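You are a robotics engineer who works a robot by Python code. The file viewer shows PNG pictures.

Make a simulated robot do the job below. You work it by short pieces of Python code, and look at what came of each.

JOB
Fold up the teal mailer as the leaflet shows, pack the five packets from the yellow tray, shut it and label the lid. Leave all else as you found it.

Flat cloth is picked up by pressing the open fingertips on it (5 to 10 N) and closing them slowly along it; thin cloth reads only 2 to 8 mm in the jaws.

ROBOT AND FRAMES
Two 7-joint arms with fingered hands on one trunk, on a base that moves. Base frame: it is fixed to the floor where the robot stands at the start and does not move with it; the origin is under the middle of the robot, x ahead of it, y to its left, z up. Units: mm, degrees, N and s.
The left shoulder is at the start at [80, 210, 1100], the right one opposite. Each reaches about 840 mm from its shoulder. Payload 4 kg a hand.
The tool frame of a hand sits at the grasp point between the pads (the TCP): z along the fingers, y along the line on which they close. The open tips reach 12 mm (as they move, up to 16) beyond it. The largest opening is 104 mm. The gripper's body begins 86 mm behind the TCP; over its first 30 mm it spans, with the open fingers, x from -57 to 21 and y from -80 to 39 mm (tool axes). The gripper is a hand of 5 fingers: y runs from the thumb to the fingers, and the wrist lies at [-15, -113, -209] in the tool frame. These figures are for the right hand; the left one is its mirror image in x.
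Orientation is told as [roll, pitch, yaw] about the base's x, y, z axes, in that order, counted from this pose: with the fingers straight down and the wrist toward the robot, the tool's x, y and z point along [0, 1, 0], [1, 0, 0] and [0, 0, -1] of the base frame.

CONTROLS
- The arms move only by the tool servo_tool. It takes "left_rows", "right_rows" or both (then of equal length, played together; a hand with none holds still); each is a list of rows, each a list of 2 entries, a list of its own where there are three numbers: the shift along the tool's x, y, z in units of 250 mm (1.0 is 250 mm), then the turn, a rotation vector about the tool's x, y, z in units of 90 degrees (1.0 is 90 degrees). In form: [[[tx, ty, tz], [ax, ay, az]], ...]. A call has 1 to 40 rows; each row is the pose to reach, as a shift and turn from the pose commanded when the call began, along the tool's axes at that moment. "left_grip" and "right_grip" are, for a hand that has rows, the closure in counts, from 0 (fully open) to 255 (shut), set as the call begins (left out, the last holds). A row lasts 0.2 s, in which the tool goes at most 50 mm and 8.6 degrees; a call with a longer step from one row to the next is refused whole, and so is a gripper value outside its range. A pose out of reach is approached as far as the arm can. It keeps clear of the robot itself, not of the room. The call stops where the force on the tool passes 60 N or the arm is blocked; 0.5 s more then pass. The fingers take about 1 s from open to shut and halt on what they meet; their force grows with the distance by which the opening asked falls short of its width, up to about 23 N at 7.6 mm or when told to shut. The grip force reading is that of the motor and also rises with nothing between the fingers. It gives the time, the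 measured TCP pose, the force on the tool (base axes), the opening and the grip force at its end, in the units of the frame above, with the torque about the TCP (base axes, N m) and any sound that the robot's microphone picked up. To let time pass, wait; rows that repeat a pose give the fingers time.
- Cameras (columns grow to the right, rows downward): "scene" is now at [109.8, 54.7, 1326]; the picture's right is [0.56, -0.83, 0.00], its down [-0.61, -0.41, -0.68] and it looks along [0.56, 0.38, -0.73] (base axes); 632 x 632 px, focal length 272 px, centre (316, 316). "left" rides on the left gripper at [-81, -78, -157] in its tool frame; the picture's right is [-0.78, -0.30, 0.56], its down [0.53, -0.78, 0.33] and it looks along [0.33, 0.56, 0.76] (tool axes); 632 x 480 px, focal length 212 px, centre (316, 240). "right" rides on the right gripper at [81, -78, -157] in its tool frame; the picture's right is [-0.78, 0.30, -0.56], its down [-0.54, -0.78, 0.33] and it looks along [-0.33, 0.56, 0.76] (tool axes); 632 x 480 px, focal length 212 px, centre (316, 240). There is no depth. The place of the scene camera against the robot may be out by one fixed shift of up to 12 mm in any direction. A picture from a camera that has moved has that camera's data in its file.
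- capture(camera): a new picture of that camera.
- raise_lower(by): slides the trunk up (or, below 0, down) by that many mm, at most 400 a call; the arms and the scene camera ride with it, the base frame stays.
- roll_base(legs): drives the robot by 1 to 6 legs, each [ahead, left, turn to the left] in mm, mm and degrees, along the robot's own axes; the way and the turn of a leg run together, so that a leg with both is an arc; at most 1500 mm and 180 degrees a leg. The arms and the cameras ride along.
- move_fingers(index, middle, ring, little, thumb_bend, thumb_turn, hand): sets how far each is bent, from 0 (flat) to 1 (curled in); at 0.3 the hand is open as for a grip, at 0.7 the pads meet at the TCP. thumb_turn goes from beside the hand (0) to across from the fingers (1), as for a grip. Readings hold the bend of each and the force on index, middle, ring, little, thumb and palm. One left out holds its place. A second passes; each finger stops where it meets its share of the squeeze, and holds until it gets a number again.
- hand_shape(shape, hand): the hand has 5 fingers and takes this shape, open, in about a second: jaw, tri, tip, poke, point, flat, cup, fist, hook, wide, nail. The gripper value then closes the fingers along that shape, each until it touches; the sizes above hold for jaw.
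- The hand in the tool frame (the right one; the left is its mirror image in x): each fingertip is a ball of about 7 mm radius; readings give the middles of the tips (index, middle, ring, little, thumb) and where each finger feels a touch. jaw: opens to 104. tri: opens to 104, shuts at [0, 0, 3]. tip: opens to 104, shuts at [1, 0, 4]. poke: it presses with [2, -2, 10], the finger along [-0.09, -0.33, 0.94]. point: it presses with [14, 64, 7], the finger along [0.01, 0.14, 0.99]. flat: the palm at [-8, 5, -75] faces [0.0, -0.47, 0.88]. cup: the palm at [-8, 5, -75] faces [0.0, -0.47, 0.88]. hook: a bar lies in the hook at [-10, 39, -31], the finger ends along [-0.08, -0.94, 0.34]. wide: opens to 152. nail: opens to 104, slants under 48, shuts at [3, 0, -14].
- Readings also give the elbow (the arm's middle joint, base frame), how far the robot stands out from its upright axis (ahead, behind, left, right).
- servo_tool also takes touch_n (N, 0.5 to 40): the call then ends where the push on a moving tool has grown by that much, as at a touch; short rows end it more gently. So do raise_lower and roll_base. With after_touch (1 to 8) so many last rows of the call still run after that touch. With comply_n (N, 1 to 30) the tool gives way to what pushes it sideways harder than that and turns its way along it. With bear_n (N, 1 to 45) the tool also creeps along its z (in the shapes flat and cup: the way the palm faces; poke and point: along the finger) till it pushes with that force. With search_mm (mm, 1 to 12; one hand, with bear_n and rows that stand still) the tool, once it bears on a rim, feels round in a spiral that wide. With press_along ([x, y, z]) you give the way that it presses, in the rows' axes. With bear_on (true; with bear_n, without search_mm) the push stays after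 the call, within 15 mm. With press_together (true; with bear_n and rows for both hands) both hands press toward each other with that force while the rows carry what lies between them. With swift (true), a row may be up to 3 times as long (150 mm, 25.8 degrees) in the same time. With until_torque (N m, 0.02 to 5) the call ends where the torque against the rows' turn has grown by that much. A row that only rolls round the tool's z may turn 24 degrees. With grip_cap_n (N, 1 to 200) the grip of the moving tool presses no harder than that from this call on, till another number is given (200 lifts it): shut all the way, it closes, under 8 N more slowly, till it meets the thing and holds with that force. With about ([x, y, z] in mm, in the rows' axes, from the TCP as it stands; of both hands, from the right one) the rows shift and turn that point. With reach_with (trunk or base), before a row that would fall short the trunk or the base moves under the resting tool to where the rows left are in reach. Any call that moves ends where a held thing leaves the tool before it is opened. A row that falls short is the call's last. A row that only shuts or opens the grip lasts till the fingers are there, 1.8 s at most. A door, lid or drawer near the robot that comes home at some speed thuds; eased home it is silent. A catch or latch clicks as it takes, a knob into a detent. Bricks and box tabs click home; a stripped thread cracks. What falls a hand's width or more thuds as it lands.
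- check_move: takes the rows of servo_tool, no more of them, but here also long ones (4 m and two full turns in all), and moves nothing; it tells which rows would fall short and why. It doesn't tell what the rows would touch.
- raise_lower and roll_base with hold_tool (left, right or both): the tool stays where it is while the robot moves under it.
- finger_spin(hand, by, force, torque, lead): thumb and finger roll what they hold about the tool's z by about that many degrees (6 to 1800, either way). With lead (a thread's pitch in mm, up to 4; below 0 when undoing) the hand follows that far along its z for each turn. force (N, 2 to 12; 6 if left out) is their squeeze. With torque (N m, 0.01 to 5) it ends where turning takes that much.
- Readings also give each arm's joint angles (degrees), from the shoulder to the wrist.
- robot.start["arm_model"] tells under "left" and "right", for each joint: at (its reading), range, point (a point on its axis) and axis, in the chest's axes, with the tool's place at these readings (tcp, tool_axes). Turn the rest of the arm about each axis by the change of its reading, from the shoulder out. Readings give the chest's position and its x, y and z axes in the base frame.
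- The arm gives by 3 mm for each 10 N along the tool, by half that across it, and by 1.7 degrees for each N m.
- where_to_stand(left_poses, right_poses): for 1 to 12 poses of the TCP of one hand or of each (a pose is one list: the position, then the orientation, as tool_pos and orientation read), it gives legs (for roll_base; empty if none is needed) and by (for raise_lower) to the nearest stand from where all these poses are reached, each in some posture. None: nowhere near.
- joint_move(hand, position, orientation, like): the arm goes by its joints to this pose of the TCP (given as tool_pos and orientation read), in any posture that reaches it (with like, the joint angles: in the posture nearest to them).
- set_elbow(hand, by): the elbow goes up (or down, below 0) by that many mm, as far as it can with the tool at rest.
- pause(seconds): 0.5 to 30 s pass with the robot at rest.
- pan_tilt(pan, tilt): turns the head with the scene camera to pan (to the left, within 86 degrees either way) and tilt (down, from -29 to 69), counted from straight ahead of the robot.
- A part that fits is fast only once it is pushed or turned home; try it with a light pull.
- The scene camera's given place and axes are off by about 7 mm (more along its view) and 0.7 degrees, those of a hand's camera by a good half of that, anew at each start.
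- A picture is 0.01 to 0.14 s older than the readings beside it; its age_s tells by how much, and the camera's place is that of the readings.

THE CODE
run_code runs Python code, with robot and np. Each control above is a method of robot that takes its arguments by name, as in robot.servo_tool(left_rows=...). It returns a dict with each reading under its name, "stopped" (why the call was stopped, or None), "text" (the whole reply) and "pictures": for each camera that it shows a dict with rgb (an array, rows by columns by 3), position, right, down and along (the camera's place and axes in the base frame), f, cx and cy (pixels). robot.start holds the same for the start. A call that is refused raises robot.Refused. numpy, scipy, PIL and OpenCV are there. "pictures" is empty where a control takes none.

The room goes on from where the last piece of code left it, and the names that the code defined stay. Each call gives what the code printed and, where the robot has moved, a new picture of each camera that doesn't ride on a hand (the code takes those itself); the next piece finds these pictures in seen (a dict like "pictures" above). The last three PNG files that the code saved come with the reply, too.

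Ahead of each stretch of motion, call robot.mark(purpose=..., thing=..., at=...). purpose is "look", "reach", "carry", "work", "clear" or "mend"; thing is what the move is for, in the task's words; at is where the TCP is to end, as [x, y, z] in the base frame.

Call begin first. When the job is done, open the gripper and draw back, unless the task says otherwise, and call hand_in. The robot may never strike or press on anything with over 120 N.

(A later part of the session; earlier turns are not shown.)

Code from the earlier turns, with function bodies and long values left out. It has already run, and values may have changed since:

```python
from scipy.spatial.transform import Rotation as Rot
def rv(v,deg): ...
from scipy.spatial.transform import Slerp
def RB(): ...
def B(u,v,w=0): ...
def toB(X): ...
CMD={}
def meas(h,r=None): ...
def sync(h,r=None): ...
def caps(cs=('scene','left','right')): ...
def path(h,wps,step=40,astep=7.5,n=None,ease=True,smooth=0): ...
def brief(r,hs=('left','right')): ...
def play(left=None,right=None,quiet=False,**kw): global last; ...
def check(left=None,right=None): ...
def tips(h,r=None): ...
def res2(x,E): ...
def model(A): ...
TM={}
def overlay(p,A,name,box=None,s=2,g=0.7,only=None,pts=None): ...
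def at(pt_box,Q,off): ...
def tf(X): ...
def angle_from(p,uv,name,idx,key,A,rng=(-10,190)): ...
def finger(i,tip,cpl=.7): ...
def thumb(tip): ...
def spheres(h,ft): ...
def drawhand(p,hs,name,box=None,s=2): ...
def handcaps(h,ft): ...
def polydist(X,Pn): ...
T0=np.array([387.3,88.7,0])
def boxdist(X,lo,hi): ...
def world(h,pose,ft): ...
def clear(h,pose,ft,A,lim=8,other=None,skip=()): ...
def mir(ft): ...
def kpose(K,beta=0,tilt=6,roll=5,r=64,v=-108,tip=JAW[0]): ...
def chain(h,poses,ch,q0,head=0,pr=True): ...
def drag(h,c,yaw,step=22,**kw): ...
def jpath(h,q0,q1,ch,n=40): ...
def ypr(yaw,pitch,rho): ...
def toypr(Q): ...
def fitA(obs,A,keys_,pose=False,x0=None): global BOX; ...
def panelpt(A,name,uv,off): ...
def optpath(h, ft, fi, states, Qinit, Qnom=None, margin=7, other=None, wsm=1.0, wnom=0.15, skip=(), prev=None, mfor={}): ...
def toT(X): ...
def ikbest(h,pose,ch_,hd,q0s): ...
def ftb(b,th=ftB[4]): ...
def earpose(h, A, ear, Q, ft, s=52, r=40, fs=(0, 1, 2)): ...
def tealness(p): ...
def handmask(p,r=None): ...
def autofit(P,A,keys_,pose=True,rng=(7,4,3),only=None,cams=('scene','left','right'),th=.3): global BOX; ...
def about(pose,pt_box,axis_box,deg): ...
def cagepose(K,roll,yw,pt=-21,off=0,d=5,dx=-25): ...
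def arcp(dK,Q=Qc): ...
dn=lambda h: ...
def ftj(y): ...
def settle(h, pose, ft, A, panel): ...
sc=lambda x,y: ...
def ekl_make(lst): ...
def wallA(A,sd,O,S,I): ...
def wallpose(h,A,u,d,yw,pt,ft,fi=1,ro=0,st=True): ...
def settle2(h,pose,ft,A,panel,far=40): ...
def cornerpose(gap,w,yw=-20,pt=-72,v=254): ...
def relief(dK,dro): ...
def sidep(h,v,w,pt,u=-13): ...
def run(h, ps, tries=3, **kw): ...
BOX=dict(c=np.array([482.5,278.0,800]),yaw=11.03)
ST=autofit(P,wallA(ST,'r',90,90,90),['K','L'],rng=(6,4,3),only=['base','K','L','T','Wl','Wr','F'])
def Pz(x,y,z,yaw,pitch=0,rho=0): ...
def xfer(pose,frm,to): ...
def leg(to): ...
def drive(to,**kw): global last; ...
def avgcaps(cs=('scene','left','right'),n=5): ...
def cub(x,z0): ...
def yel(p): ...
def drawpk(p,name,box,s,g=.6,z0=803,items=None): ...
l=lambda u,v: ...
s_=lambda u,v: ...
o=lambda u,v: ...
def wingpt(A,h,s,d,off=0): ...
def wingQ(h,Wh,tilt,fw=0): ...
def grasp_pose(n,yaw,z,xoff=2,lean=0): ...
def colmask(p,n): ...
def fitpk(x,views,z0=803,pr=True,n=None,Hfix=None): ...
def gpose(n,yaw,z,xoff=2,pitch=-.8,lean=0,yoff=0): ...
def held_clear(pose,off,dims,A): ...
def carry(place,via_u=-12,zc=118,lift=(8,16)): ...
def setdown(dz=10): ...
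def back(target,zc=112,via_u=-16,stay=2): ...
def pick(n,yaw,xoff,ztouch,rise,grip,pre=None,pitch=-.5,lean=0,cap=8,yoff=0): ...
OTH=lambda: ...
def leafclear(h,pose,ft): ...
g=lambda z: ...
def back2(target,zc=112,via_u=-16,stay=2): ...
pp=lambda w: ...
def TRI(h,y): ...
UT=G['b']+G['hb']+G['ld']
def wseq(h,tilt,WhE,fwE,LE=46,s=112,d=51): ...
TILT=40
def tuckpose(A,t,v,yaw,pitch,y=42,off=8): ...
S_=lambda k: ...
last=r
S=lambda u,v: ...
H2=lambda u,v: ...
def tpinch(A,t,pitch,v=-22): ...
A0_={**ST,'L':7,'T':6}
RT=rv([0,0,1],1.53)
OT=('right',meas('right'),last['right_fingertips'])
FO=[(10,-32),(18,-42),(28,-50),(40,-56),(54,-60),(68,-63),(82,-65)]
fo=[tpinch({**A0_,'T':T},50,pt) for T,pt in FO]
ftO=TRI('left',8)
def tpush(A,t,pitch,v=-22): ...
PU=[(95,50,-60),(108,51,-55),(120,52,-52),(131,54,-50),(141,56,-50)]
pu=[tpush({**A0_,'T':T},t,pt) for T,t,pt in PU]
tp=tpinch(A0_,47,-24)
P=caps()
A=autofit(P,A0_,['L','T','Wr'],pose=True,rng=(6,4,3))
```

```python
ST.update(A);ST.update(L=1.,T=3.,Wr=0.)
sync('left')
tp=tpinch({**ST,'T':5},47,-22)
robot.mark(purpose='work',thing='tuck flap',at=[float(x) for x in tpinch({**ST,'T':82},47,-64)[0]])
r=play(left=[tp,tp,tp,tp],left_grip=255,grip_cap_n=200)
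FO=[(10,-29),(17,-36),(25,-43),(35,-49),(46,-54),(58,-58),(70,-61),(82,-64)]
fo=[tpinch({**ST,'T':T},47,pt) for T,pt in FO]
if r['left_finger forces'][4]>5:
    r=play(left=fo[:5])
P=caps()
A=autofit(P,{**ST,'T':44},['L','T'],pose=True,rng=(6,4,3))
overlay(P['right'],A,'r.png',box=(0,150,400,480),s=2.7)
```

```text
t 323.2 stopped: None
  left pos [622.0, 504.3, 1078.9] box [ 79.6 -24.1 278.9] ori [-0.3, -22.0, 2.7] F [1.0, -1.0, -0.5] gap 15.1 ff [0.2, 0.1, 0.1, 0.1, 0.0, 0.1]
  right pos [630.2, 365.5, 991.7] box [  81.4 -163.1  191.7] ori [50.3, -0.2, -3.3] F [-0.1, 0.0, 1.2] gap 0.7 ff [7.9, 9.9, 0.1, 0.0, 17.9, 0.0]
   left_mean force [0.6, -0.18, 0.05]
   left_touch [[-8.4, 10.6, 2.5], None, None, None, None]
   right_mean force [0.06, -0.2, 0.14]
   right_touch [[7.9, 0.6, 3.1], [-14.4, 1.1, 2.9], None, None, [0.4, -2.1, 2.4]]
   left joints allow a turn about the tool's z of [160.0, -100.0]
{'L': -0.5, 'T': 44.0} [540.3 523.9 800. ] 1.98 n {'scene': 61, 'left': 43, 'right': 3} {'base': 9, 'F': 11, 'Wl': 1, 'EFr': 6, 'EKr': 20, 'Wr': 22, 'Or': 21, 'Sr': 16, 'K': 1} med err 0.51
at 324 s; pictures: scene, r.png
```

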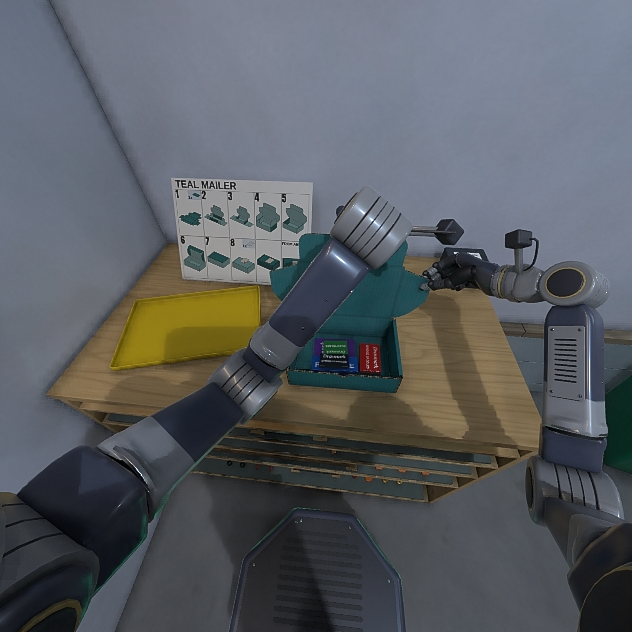

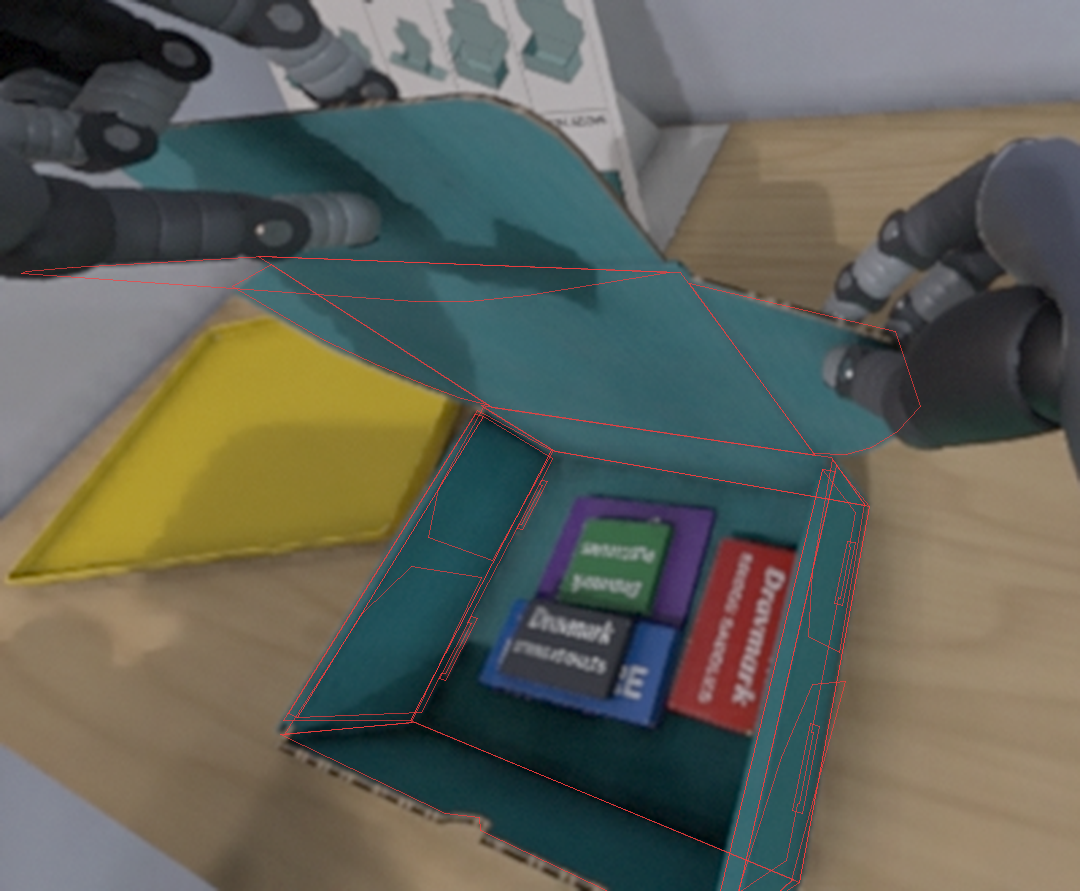

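```python
r=robot.capture(camera='left');print([ (k,r[k]) for k in r if k.startswith('left_')]);
BOX.update(c=np.array([541.2,524.5,800.]),yaw=2.5)
```

```text
[]
at 324 s; pictures: none, as the robot has not moved
```

```python
fo=[tpinch({**ST,'T':T},47,pt) for T,pt in FO]
r=play(left=fo[:2],left_grip=255);print(r['left_fingertips'],r['left_torque'])
if r['left_finger forces'][4]>5 and np.linalg.norm(r['left_force'])<25:
    r=play(left=fo[2:5]);print(r['left_torque'])
P=caps()
A=autofit(P,{**ST,'T':44},['L','T'],pose=True,rng=(6,4,3))
overlay(P['right'],A,'r.png',box=(0,150,400,480),s=2.7)
```

```text
t 324.9 stopped: None
  left pos [612.7, 505.4, 1077.2] box [ 70.6 -22.2 277.2] ori [0.0, -36.1, 2.6] F [0.0, 0.3, 0.0] gap 10.1 ff [10.9, 7.7, 0.1, 0.0, 18.5, 0.0]
  right pos [630.2, 365.5, 991.4] box [  82.  -162.7  191.4] ori [50.1, -0.2, -3.4] F [0.1, -0.4, 0.6] gap 0.0 ff [7.4, 10.0, 0.0, 0.1, 17.8, 0.1]
   left_touch [[-7.5, 8.7, 1.2], [9.1, 9.7, 0.9], None, None, [-1.9, 4.4, 2.0]]
   right_touch [[8.2, 0.9, 3.4], [-7.7, 2.1, 4.3], None, None, [-0.2, -1.4, 2.7]]
   left joints allow a turn about the tool's z of [230.0, -150.0]
[[-7.4, 12.7, 2.4], [10.1, 14.4, 2.5], [24.1, -5.4, -64.8], [36.2, -7.1, -69.3], [-1.2, 0.7, 0.1]] [0.01, 0.17, 0.0]
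t 326.1 stopped: None
  left pos [589.9, 506.2, 1069.0] box [ 47.9 -20.4 269. ] ori [-0.5, -54.4, 2.8] F [-1.1, -1.2, 7.7] gap 10.2 ff [14.0, 8.1, 0.1, 0.0, 18.9, 0.0]
  right pos [630.6, 366.3, 990.8] box [  82.4 -161.9  190.8] ori [50.1, -0.2, -3.3] F [-1.3, 1.9, 0.2] gap 0.0 ff [6.1, 9.4, 0.1, 0.1, 17.1, 0.0]
   left_touch [[-10.5, 20.2, -15.6], [9.4, 9.4, -0.2], None, None, [-1.5, 6.5, 1.6]]
   right_touch [[6.8, 0.0, 3.5], [-6.7, 2.5, 4.0], None, None, [-0.5, -1.8, 2.6]]
   left joints allow a turn about the tool's z of [270.0, -160.0]
[-0.01, 0.13, 0.04]
{'L': 4.6, 'T': 33.6} [543.6 524.7 800. ] 3.97 n {'scene': 37, 'left': 43, 'right': 15} {'K': 1, 'T': 13, 'EKl': 8, 'Wl': 13, 'Ol': 9, 'Sl': 9, 'Wr': 31, 'Or': 5, 'Sr': 4, 'L': 2} med err 0.68
at 326 s; pictures: scene, r.png
```

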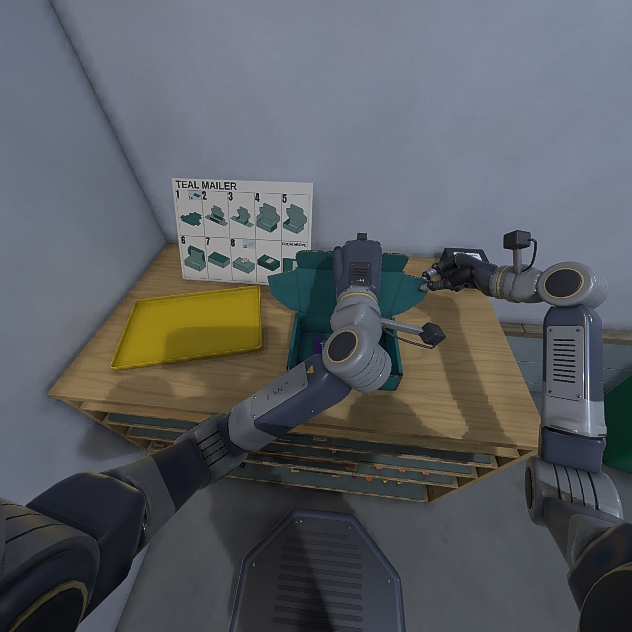

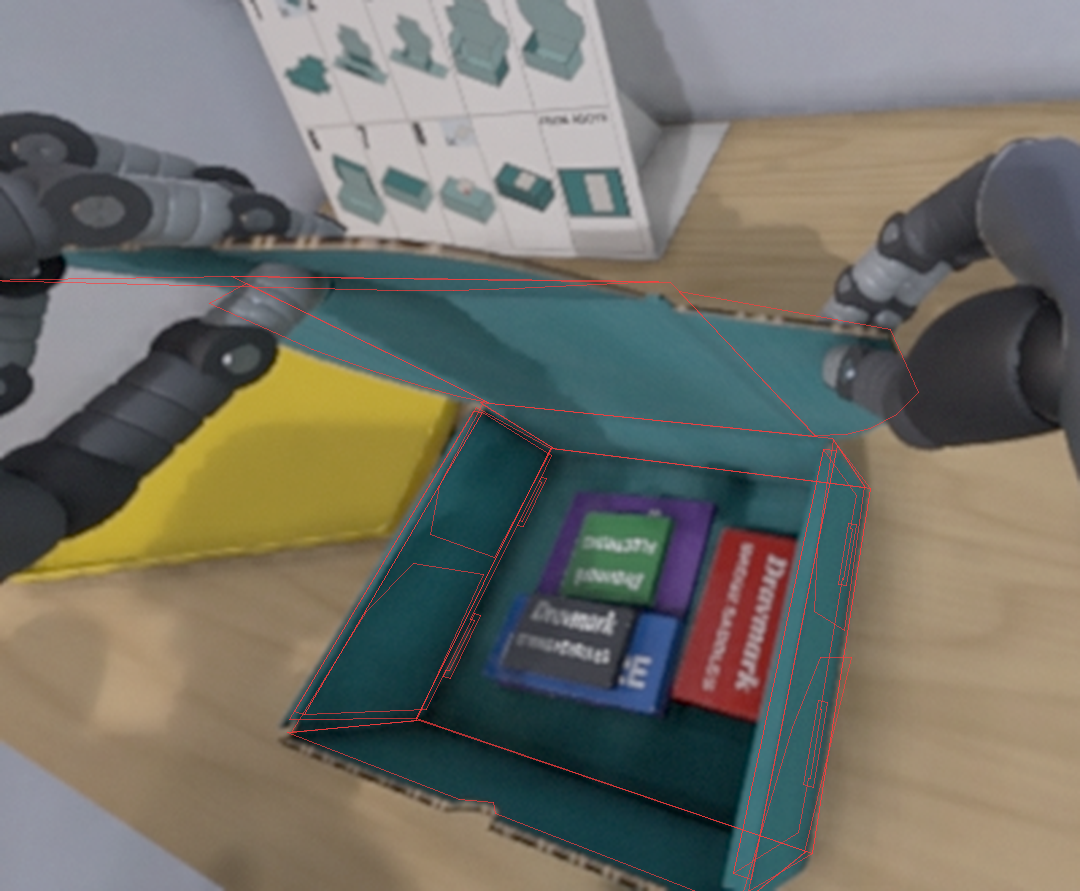

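```python
Rr=lambda u,v:(u/2.7,150+v/2.7)
obs=[(P['right'],'L',1,Rr(662,297)),(P['right'],'T',3,Rr(272,243)),(P['right'],'F',5,Rr(284,740)),(P['right'],'L',0,Rr(812,438)),(P['right'],'Wr',5,Rr(880,332))]
A=fitA(obs,{**ST,'L':7,'T':25},['L','T','Wr'],pose=False)
A=autofit(P,A,['L','T','Wr'],pose=True,rng=(4,3,2))
overlay(P['right'],A,'r.png',box=(0,150,400,480),s=2.7)
overlay(P['left'],A,'l.png',s=1.8)
pc=toB(tips('left')[[0,1,4,4]].mean(0));model(A);loc=np.linalg.inv(TM['T'])@np.r_[pc,1];print(pc,loc[0]-UT,loc[1],loc[2]-1,last['left_fingertips'])
```

```text
{'L': np.float64(7.1), 'T': np.float64(17.9), 'Wr': np.float64(-3.9)}  [ 0.5  1.3 43.7  0.3  1.1 -2.7  1.5 -0.6  3.5  0.1]
{'L': 7.3, 'T': 19.4, 'Wr': -2.1} [543.8 525.1 800. ] 3.81 n {'scene': 46, 'left': 45, 'right': 36} {'K': 1, 'T': 40, 'EKl': 7, 'Wl': 15, 'Ol': 10, 'Sl': 9, 'Wr': 35, 'Or': 4, 'Sr': 4, 'L': 2} med err 0.49
[ 49.9 -22.2 275.1] 49.02943610670201 -22.24461127200559 -2.8841999334136403 [[-8.9, 14.0, 2.6], [9.5, 14.5, 2.2], [25.6, -4.3, -65.2], [36.8, -5.8, -71.0], [-0.8, 1.7, -1.0]]
at 326 s; pictures: r.png, l.png
```

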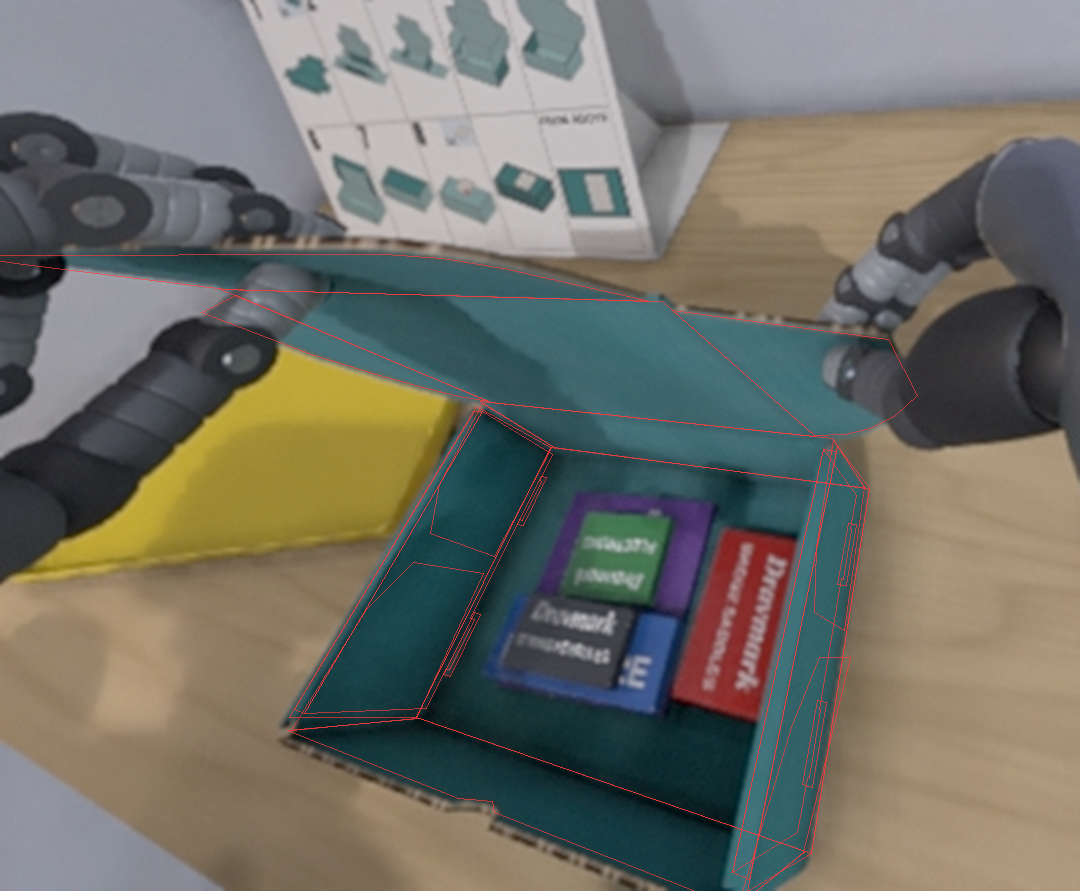

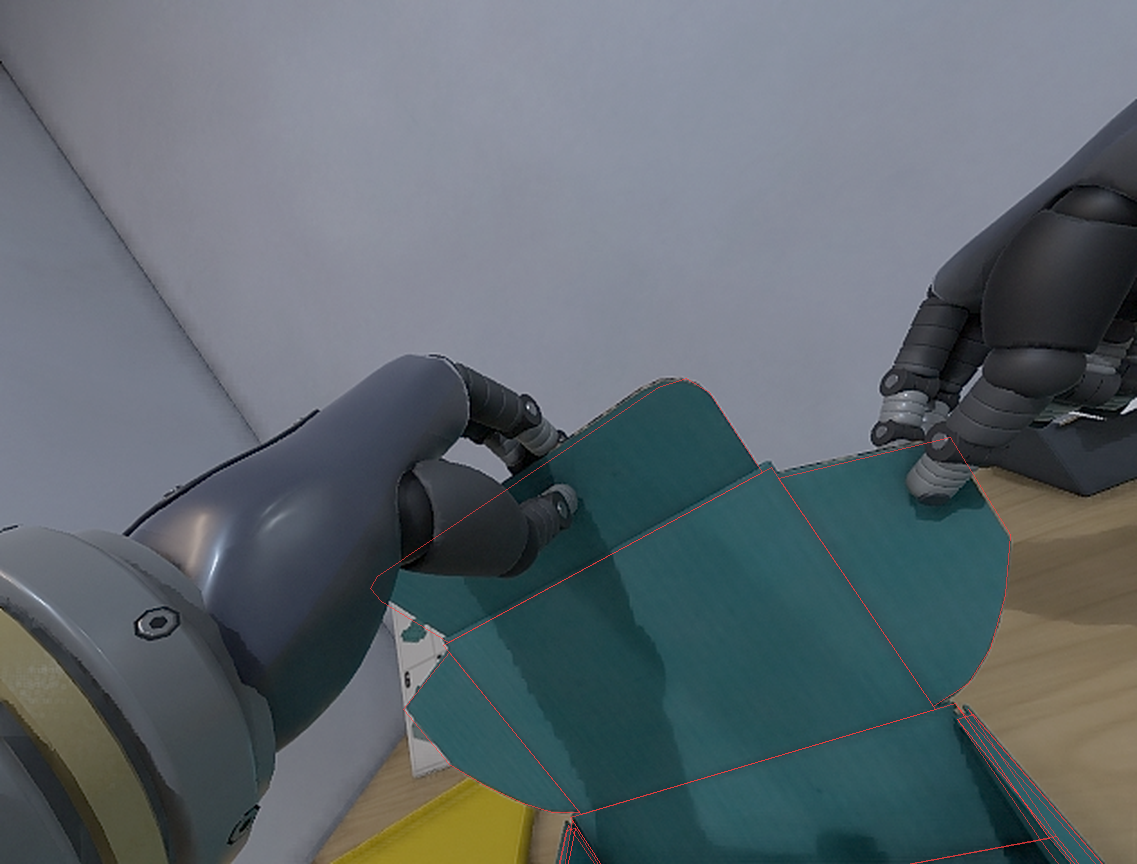

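```python
ST.update(A)
def tpinch(A,t,pitch,v=-22): return at(panelpt(A,'T',(UT+t,v),0),RB()@ypr(0,pitch,0),(0,8,1))
FO=[(32,5,-56),(44,3.5,-59),(56,2.5,-62),(68,2,-65),(80,2,-68),(92,2,-71)]
fo=[tpinch({**ST,'T':T,'L':L},48,pt) for T,L,pt in FO]
print(toB(CMD['left'][0]),[toB(q[0]).round() for q in fo])
r=play(left=fo[:3]);print(r['left_torque'],r['left_fingertips'])
if r['stopped'] is None and r['left_finger forces'][4]>5 and np.linalg.norm(r['left_force'])<20:
    r=play(left=fo[3:]);print(r['left_torque'],r['left_fingertips'])
P=caps()
A=autofit(P,{**ST,'T':85,'L':3},['L','T'],pose=True,rng=(6,4,3))
overlay(P['right'],A,'r.png',box=(0,150,400,480),s=2.7)
overlay(P['left'],A,'l.png',s=1.8)
```

```text
[ 45.1 -23.5 265.2] [array([ 41., -22., 263.]), array([ 38., -22., 257.]), array([ 36., -22., 250.]), array([ 33., -22., 241.]), array([ 30., -22., 231.]), array([ 30., -22., 221.])]
t 327.1 stopped: None
  left pos [581.5, 504.6, 1056.7] box [ 36.3 -22.9 256.7] ori [-0.9, -63.0, 3.9] F [-2.6, -0.8, 10.4] gap 10.3 ff [11.4, 9.0, 0.0, 0.0, 13.8, 0.1]
  right pos [630.7, 366.9, 989.5] box [  76.2 -163.6  189.5] ori [50.1, -0.2, -3.4] F [1.5, 2.4, 0.9] gap 0.0 ff [7.6, 10.1, 0.1, 0.0, 17.4, 0.0]
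   left_touch [[-8.4, 9.8, 1.9], [8.9, 9.5, 1.0], None, None, [-1.3, 6.4, 0.6]]
   right_touch [[6.6, 0.3, 2.5], [-5.0, 2.8, 4.7], None, None, [1.0, -1.4, 2.4]]
   left joints allow a turn about the tool's z of [290.0, -150.0]
[0.04, -0.14, -0.03] [[-8.8, 14.1, 4.0], [9.6, 15.2, 1.9], [25.6, -4.3, -65.2], [36.8, -5.8, -71.0], [-1.0, 2.8, -1.1]]
t 328.3 stopped: None
  left pos [574.9, 503.8, 1024.0] box [ 29.6 -23.3 224. ] ori [-0.6, -72.2, 4.2] F [-1.0, -1.3, 8.0] gap 10.0 ff [13.2, 9.6, 0.0, 0.0, 14.9, 0.0]
  right pos [631.1, 366.5, 989.4] box [  76.6 -164.   189.4] ori [50.1, -0.1, -3.4] F [0.8, 1.4, 0.8] gap 0.0 ff [7.6, 10.3, 0.0, 0.1, 16.7, 0.0]
   left_touch [[-9.2, 9.2, 4.5], [5.7, 9.7, 7.0], None, None, [-1.2, 2.9, -1.0]]
   right_touch [[7.7, 1.7, 2.8], [-6.0, 1.6, 4.1], None, None, [1.0, -0.6, 3.0]]
   left joints allow a turn about the tool's z of [310.0, -130.0]
[-0.04, -0.22, -0.02] [[-8.2, 12.7, 3.3], [8.4, 14.1, 2.1], [25.6, -4.3, -65.2], [36.8, -5.8, -71.0], [-1.3, -0.7, 1.2]]
{'L': 1.6, 'T': 90.2} [543.9 523.2 800. ] 3.16 n {'scene': 97, 'left': 52, 'right': 41} {'base': 3, 'F': 17, 'K': 2, 'L': 17, 'T': 28, 'EFl': 6, 'EKl': 6, 'Wl': 10, 'Ol': 14, 'Sl': 10, 'EKr': 17, 'Wr': 43, 'Or': 9, 'Sr': 8} med err 0.7
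at 328 s; pictures: scene, r.png, l.png
```

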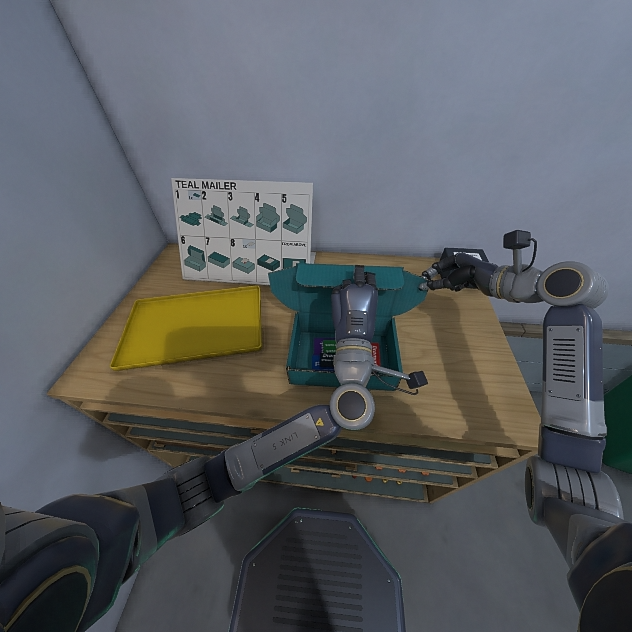

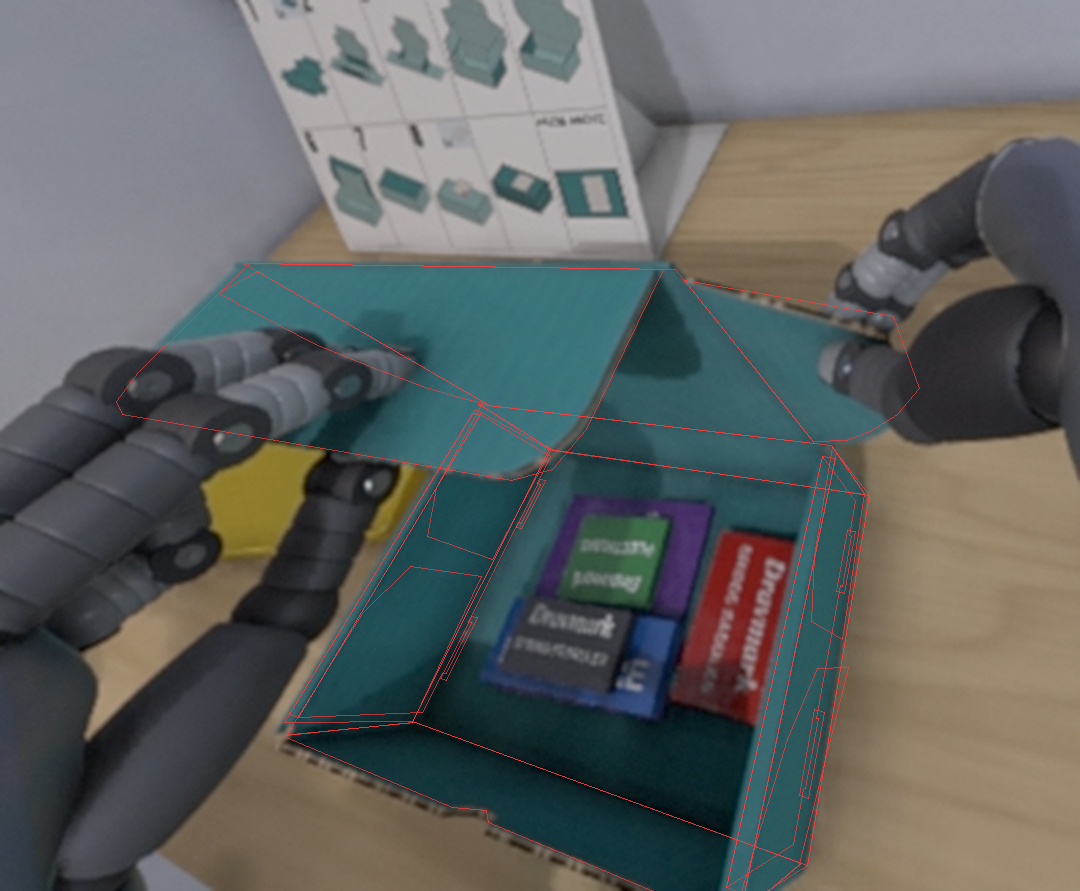

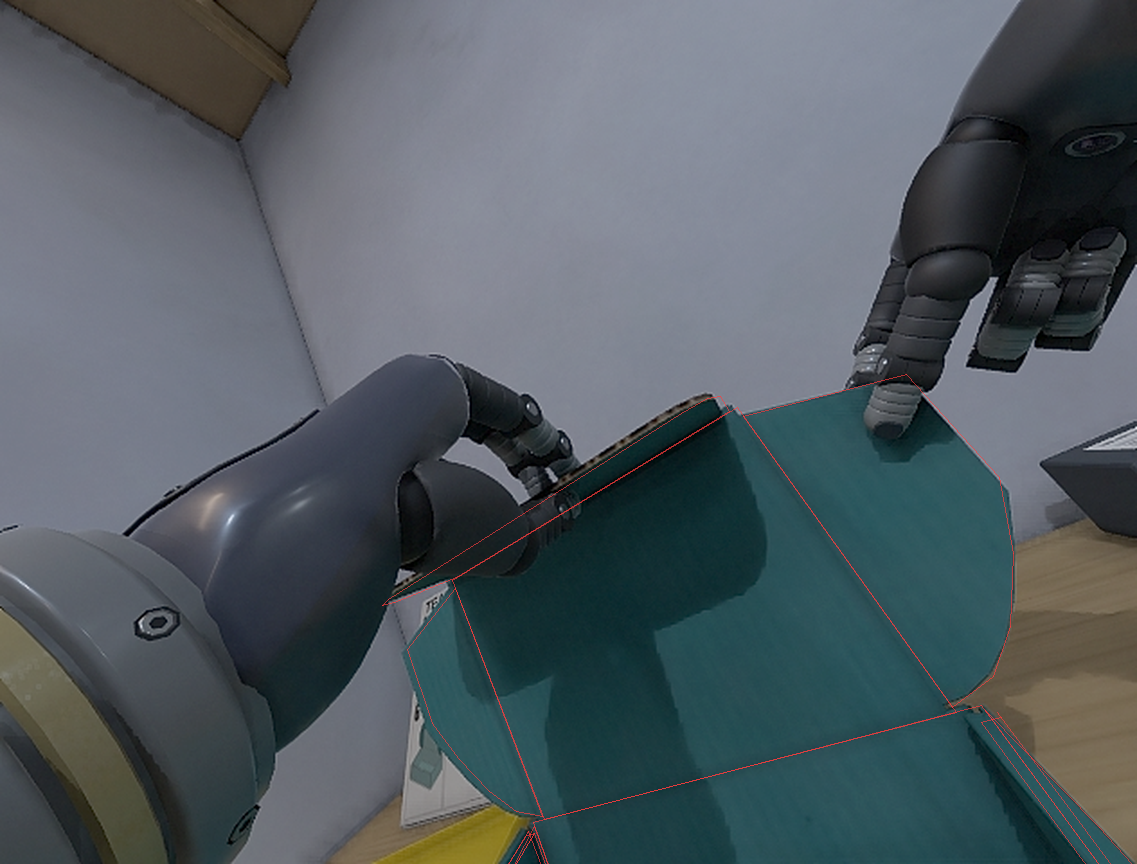

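```python
ST.update(A)
robot.mark(purpose='work',thing='tuck flap',at=[float(x) for x in B(30,-22,185)])
r=robot.move_fingers(hand='left',thumb_bend=0.28);last=r;brief(r,('left',));print(r['left_fingertips'],r['left_bend'])
ftO=np.array(r['left_fingertips'])
def tpush(A,t,pitch,v=-22,off=6.5): return at(panelpt(A,'T',(UT+t,v),-off),RB()@ypr(0,pitch,0),(ftO[0]+ftO[1])/2)
pc=toB(tips('left')[:2].mean(0));model(ST);loc=np.linalg.inv(TM['T'])@np.r_[pc,1];print(pc,loc[0]-UT,loc[1],loc[2]-1)
PU=[(102,49,-67),(114,50,-62),(126,52,-58),(138,54,-55)]
pu=[tpush({**ST,'T':T},t,pt) for T,t,pt in PU]
print(toB(CMD['left'][0]))
for q,(T,t,pt) in zip(pu,PU): print(T,toB(q[0]).round(),[c for c in clear('left',q,ftO,{**ST,'T':T},lim=8,other=OT) if c[1] not in('f0.2','f1.2')])
```

```text
t 329.5 stopped: None
  left pos [575.2, 504.6, 1022.9] box [ 30.2 -20.3 222.9] ori [-0.9, -71.6, 4.3] F [-1.0, -0.5, 4.1] gap 61.4 ff [3.0, 1.5, 0.0, 0.0, 0.0, 0.1]
   left_mean force [-1.62, -0.71, 5.29]
   left_touch [[-8.9, 10.2, 5.3], [9.0, 10.3, 3.9], None, None, None]
   right_mean force [1.19, 0.8, -0.1]
   right_touch [[8.9, 2.4, 4.8], [-5.7, 1.9, 3.9], None, None, [1.4, -0.9, 2.7]]
[[-9.6, 15.2, 4.6], [9.0, 14.8, 2.2], [25.6, -4.3, -65.2], [36.3, -6.3, -71.0], [8.3, -60.0, -0.7]] [0.64, 0.66, 1.0, 1.0, 0.36, 1.0]
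[ 38.2 -20.5 236.1] 44.63387055614646 -20.52564175612606 -5.954064115325508
[ 30.4 -19.8 221. ]
102 [ 24. -22. 214.] []
114 [ 24. -22. 204.] []
126 [ 26. -22. 194.] []
138 [ 30. -22. 184.] []
at 329 s; pictures: scene
```

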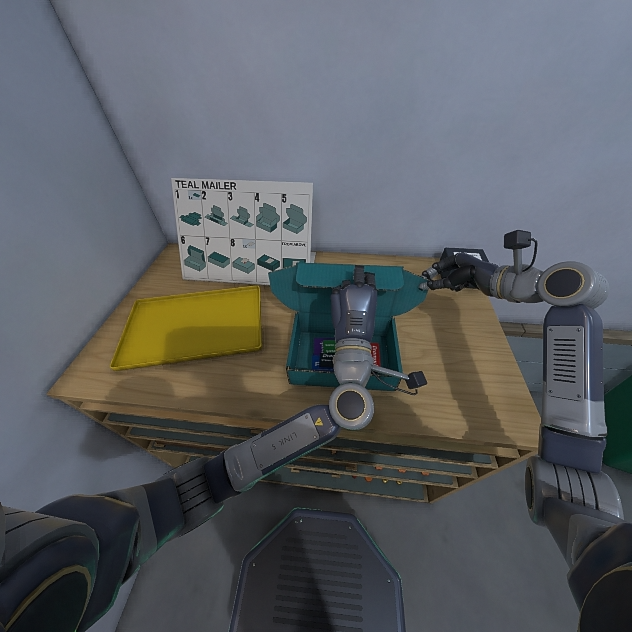

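```python
PU=[(102,46,-68),(114,47,-64),(126,48.5,-61),(137,50,-58),(146,51.5,-56)]
pu=[tpush({**ST,'T':T},t,pt,v=-20.5) for T,t,pt in PU]
r=run('left',pu[:4]);print(r['left_torque'])
P=caps()
A=autofit(P,{**ST,'T':133},['L','T'],pose=True,rng=(6,4,3))
overlay(P['right'],A,'r.png',box=(0,150,400,480),s=2.7)
```

```text
t 330.8 stopped: None
  left pos [578.5, 504.2, 988.8] box [ 33.5 -20.9 188.8] ori [-0.2, -58.7, 3.3] F [-0.7, -0.6, 3.3] gap 64.0 ff [3.6, 0.0, 0.0, 0.1, 0.1, 0.1]
  right pos [633.0, 366.4, 990.7] box [  80.3 -161.5  190.7] ori [50.1, -0.2, -3.3] F [1.7, 0.7, 0.6] gap 0.0 ff [7.0, 9.6, 0.1, 0.0, 15.7, 0.0]
   left_touch [[-13.9, 16.1, 11.8], None, None, None, None]
   right_touch [[8.3, 2.2, 3.6], [-8.8, 2.0, 4.1], None, None, [1.5, -1.5, 2.8]]
   left joints allow a turn about the tool's z of [300.0, -140.0]
[-0.05, -0.09, -0.03]
{'L': -1.9, 'T': 134.2} [539.2 524.1 800. ] 2.88 n {'scene': 99, 'left': 51, 'right': 38} {'base': 2, 'F': 3, 'K': 2, 'L': 25, 'T': 27, 'EFl': 6, 'EKl': 6, 'Wl': 13, 'Ol': 18, 'Sl': 14, 'EKr': 6, 'Wr': 35, 'Or': 17, 'Sr': 14} med err 0.53
at 331 s; pictures: scene, r.png
```

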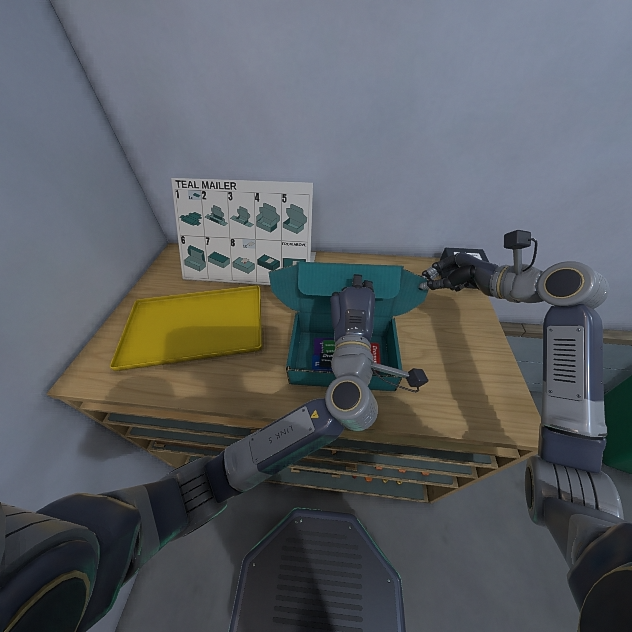

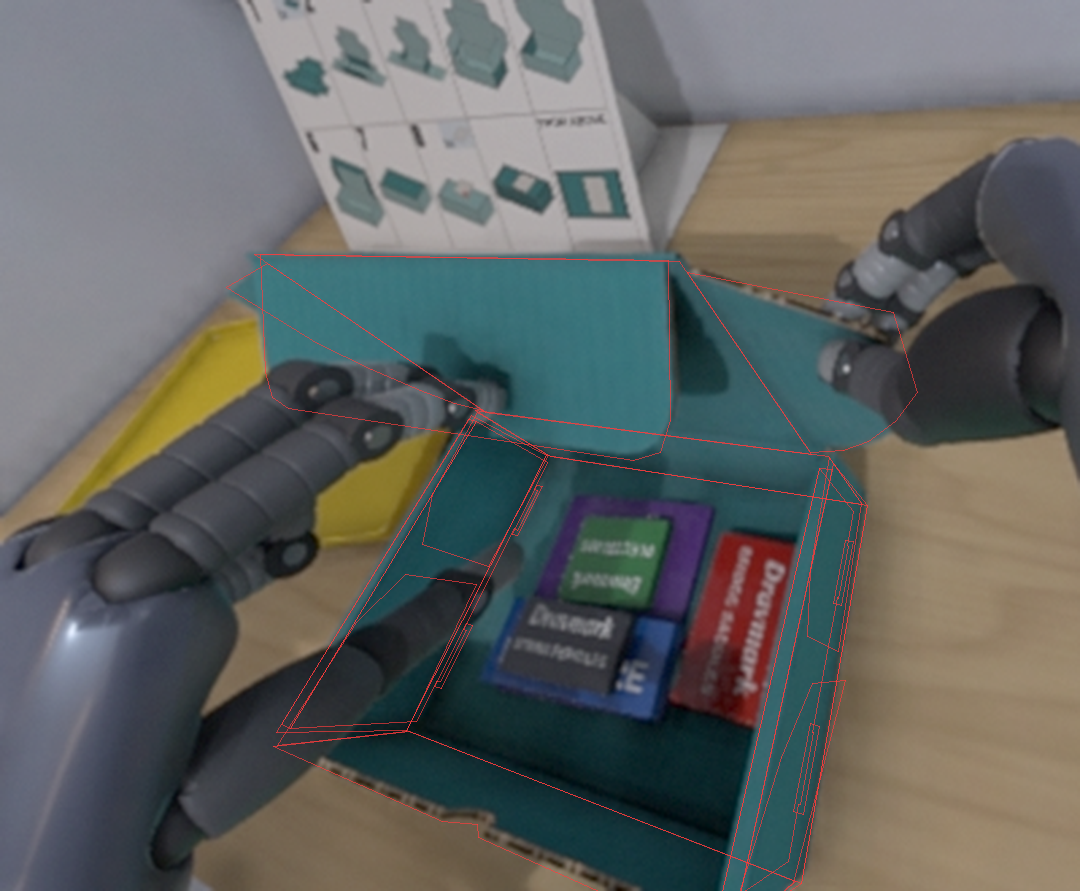

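```python
BOX.update(c=np.array([542.5,524,800.]),yaw=3.0);ST.update(L=0.,T=75.)
p0,Q0=CMD['left']
push=(p0+RB()@np.array([7.5,0,-7.5]),Q0)
lw=at(wingpt(ST,'left',112,50),wingQ('left',0,TILT),(0,0,3+62))
CMD['left']=push
sl=Slerp([0,1],Rot.from_matrix([Q0,lw[1]]));S_=lambda k:sl(k).as_matrix()
pl=[push,push]+path('left',[(B(5,-20,200),Q0),(B(-25,-5,238),S_(.1)),(B(-25,110,255),S_(.45)),(B(25,205,240),S_(.8)),lw],smooth=1,astep=8,step=35);CMD['left']=(p0,Q0)
for q in pl: print(toB(q[0]).round(),clear('left',q,ftO,ST,lim=14,other=OT)[:2])
c=check(left=pl)
```

```text
[ 42. -21. 180.] [(3, 'f1.0', 'T'), (6, 'f1.1', 'T')]
[ 42. -21. 180.] [(3, 'f1.0', 'T'), (6, 'f1.1', 'T')]
[ 24. -20. 190.] [(1, 'f1.0', 'T'), (2, 'f1.1', 'T')]
[  3. -16. 207.] [(9, 'f1.1', 'T'), (11, 'f0.1', 'T')]
[-15.  -5. 226.] []
[-23.  18. 239.] []
[-25.  48. 246.] []
[-25.  80. 250.] []
[-21. 111. 253.] []
[-10. 139. 250.] []
[  4. 165. 246.] []
[ 20. 189. 242.] []
[ 43. 204. 238.] []
[ 67. 210. 234.] []
[ 86. 212. 232.] []
every row is in reach
left fingertips at the last pose, as now bent (base frame): [[634.0, 732.0, 1033.0], [632.0, 746.0, 1021.0], [611.0, 806.0, 1051.0], [608.0, 817.0, 1047.0], [558.0, 742.0, 1023.0]]
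at 331 s; pictures: scene
```

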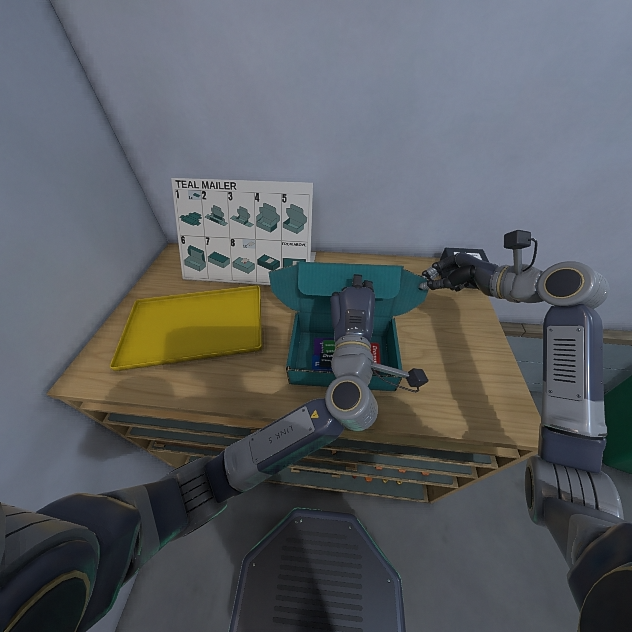

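```python
r=run('left',pl[:2])
P=caps(('right',));A=autofit(P,{**ST,'T':145,'L':-2},['L','T'],pose=False,rng=(6,4,3))
robot.mark(purpose='reach',thing="left wing of the mailer's lid",at=[float(x) for x in at(wingpt(ST,'left',112,50),wingQ('left',0,TILT),(0,0,3))[0]])
r=run('left',pl[2:])
P=avgcaps(n=3)
A=autofit(P,{**ST,'T':78},['L','T','Wl','Wr'],pose=True,rng=(9,6,4,3))
overlay(P['right'],A,'r.png',box=(0,150,400,480),s=2.7)
overlay(P['left'],A,'l.png',box=(232,150,632,480),s=2.7)
```

```text
t 331.5 stopped: None
  left pos [584.1, 505.2, 983.1] box [ 40.6 -21.  183.1] ori [-0.2, -58.7, 3.3] F [-1.7, 0.8, 4.1] gap 63.4 ff [3.3, 0.1, 0.0, 0.0, 0.1, 0.0]
  right pos [631.9, 365.3, 990.8] box [  81.  -163.2  190.8] ori [50.1, -0.1, -3.4] F [1.2, 0.2, 0.1] gap 0.0 ff [6.8, 11.1, 0.1, 0.1, 16.7, 0.0]
   left_touch [[-12.0, 16.6, 11.2], None, None, None, None]
   right_touch [[9.0, 3.7, 4.2], [-5.5, 1.7, 4.4], None, None, [1.5, -0.3, 3.1]]
   left joints allow a turn about the tool's z of [300.0, -140.0]
{'L': -2.2, 'T': 144.6} [542.5 524.  800. ] 3.0 n {'right': 43} {'F': 7, 'L': 11, 'T': 12, 'Wl': 6, 'Ol': 3, 'Sl': 3, 'Wr': 1} med err 0.18
t 335.2 stopped: None
  left pos [618.1, 741.1, 1030.0] box [ 86.9 212.8 230. ] ori [-50.2, 0.1, 2.8] F [0.0, 0.8, -0.5] gap 61.1 ff [0.0, 0.2, 0.1, 0.0, 0.0, 0.0]
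  right pos [631.9, 365.9, 990.8] box [  81.  -162.6  190.8] ori [50.1, -0.1, -3.3] F [0.0, -0.3, 0.6] gap 0.0 ff [7.3, 10.8, 0.0, 0.1, 17.9, 0.0]
   right_touch [[9.3, 1.7, 3.8], [-7.6, 2.4, 2.2], None, None, [2.3, -1.0, 2.8]]
   left joints allow a turn about the tool's z of [100.0, -120.0]
{'L': -2.2, 'T': 74.5, 'Wl': 0.3, 'Wr': 11.4} [541.1 526.5 800. ] 2.44 n {'scene': 137, 'left': 123, 'right': 91} {'base': 18, 'F': 54, 'K': 5, 'L': 31, 'T': 57, 'EFl': 12, 'EKl': 14, 'Wl': 29, 'Ol': 37, 'Sl': 20, 'EFr': 13, 'EKr': 7, 'Wr': 14, 'Or': 22, 'Sr': 18} med err 0.53
at 335 s; pictures: scene, r.png, l.png
```

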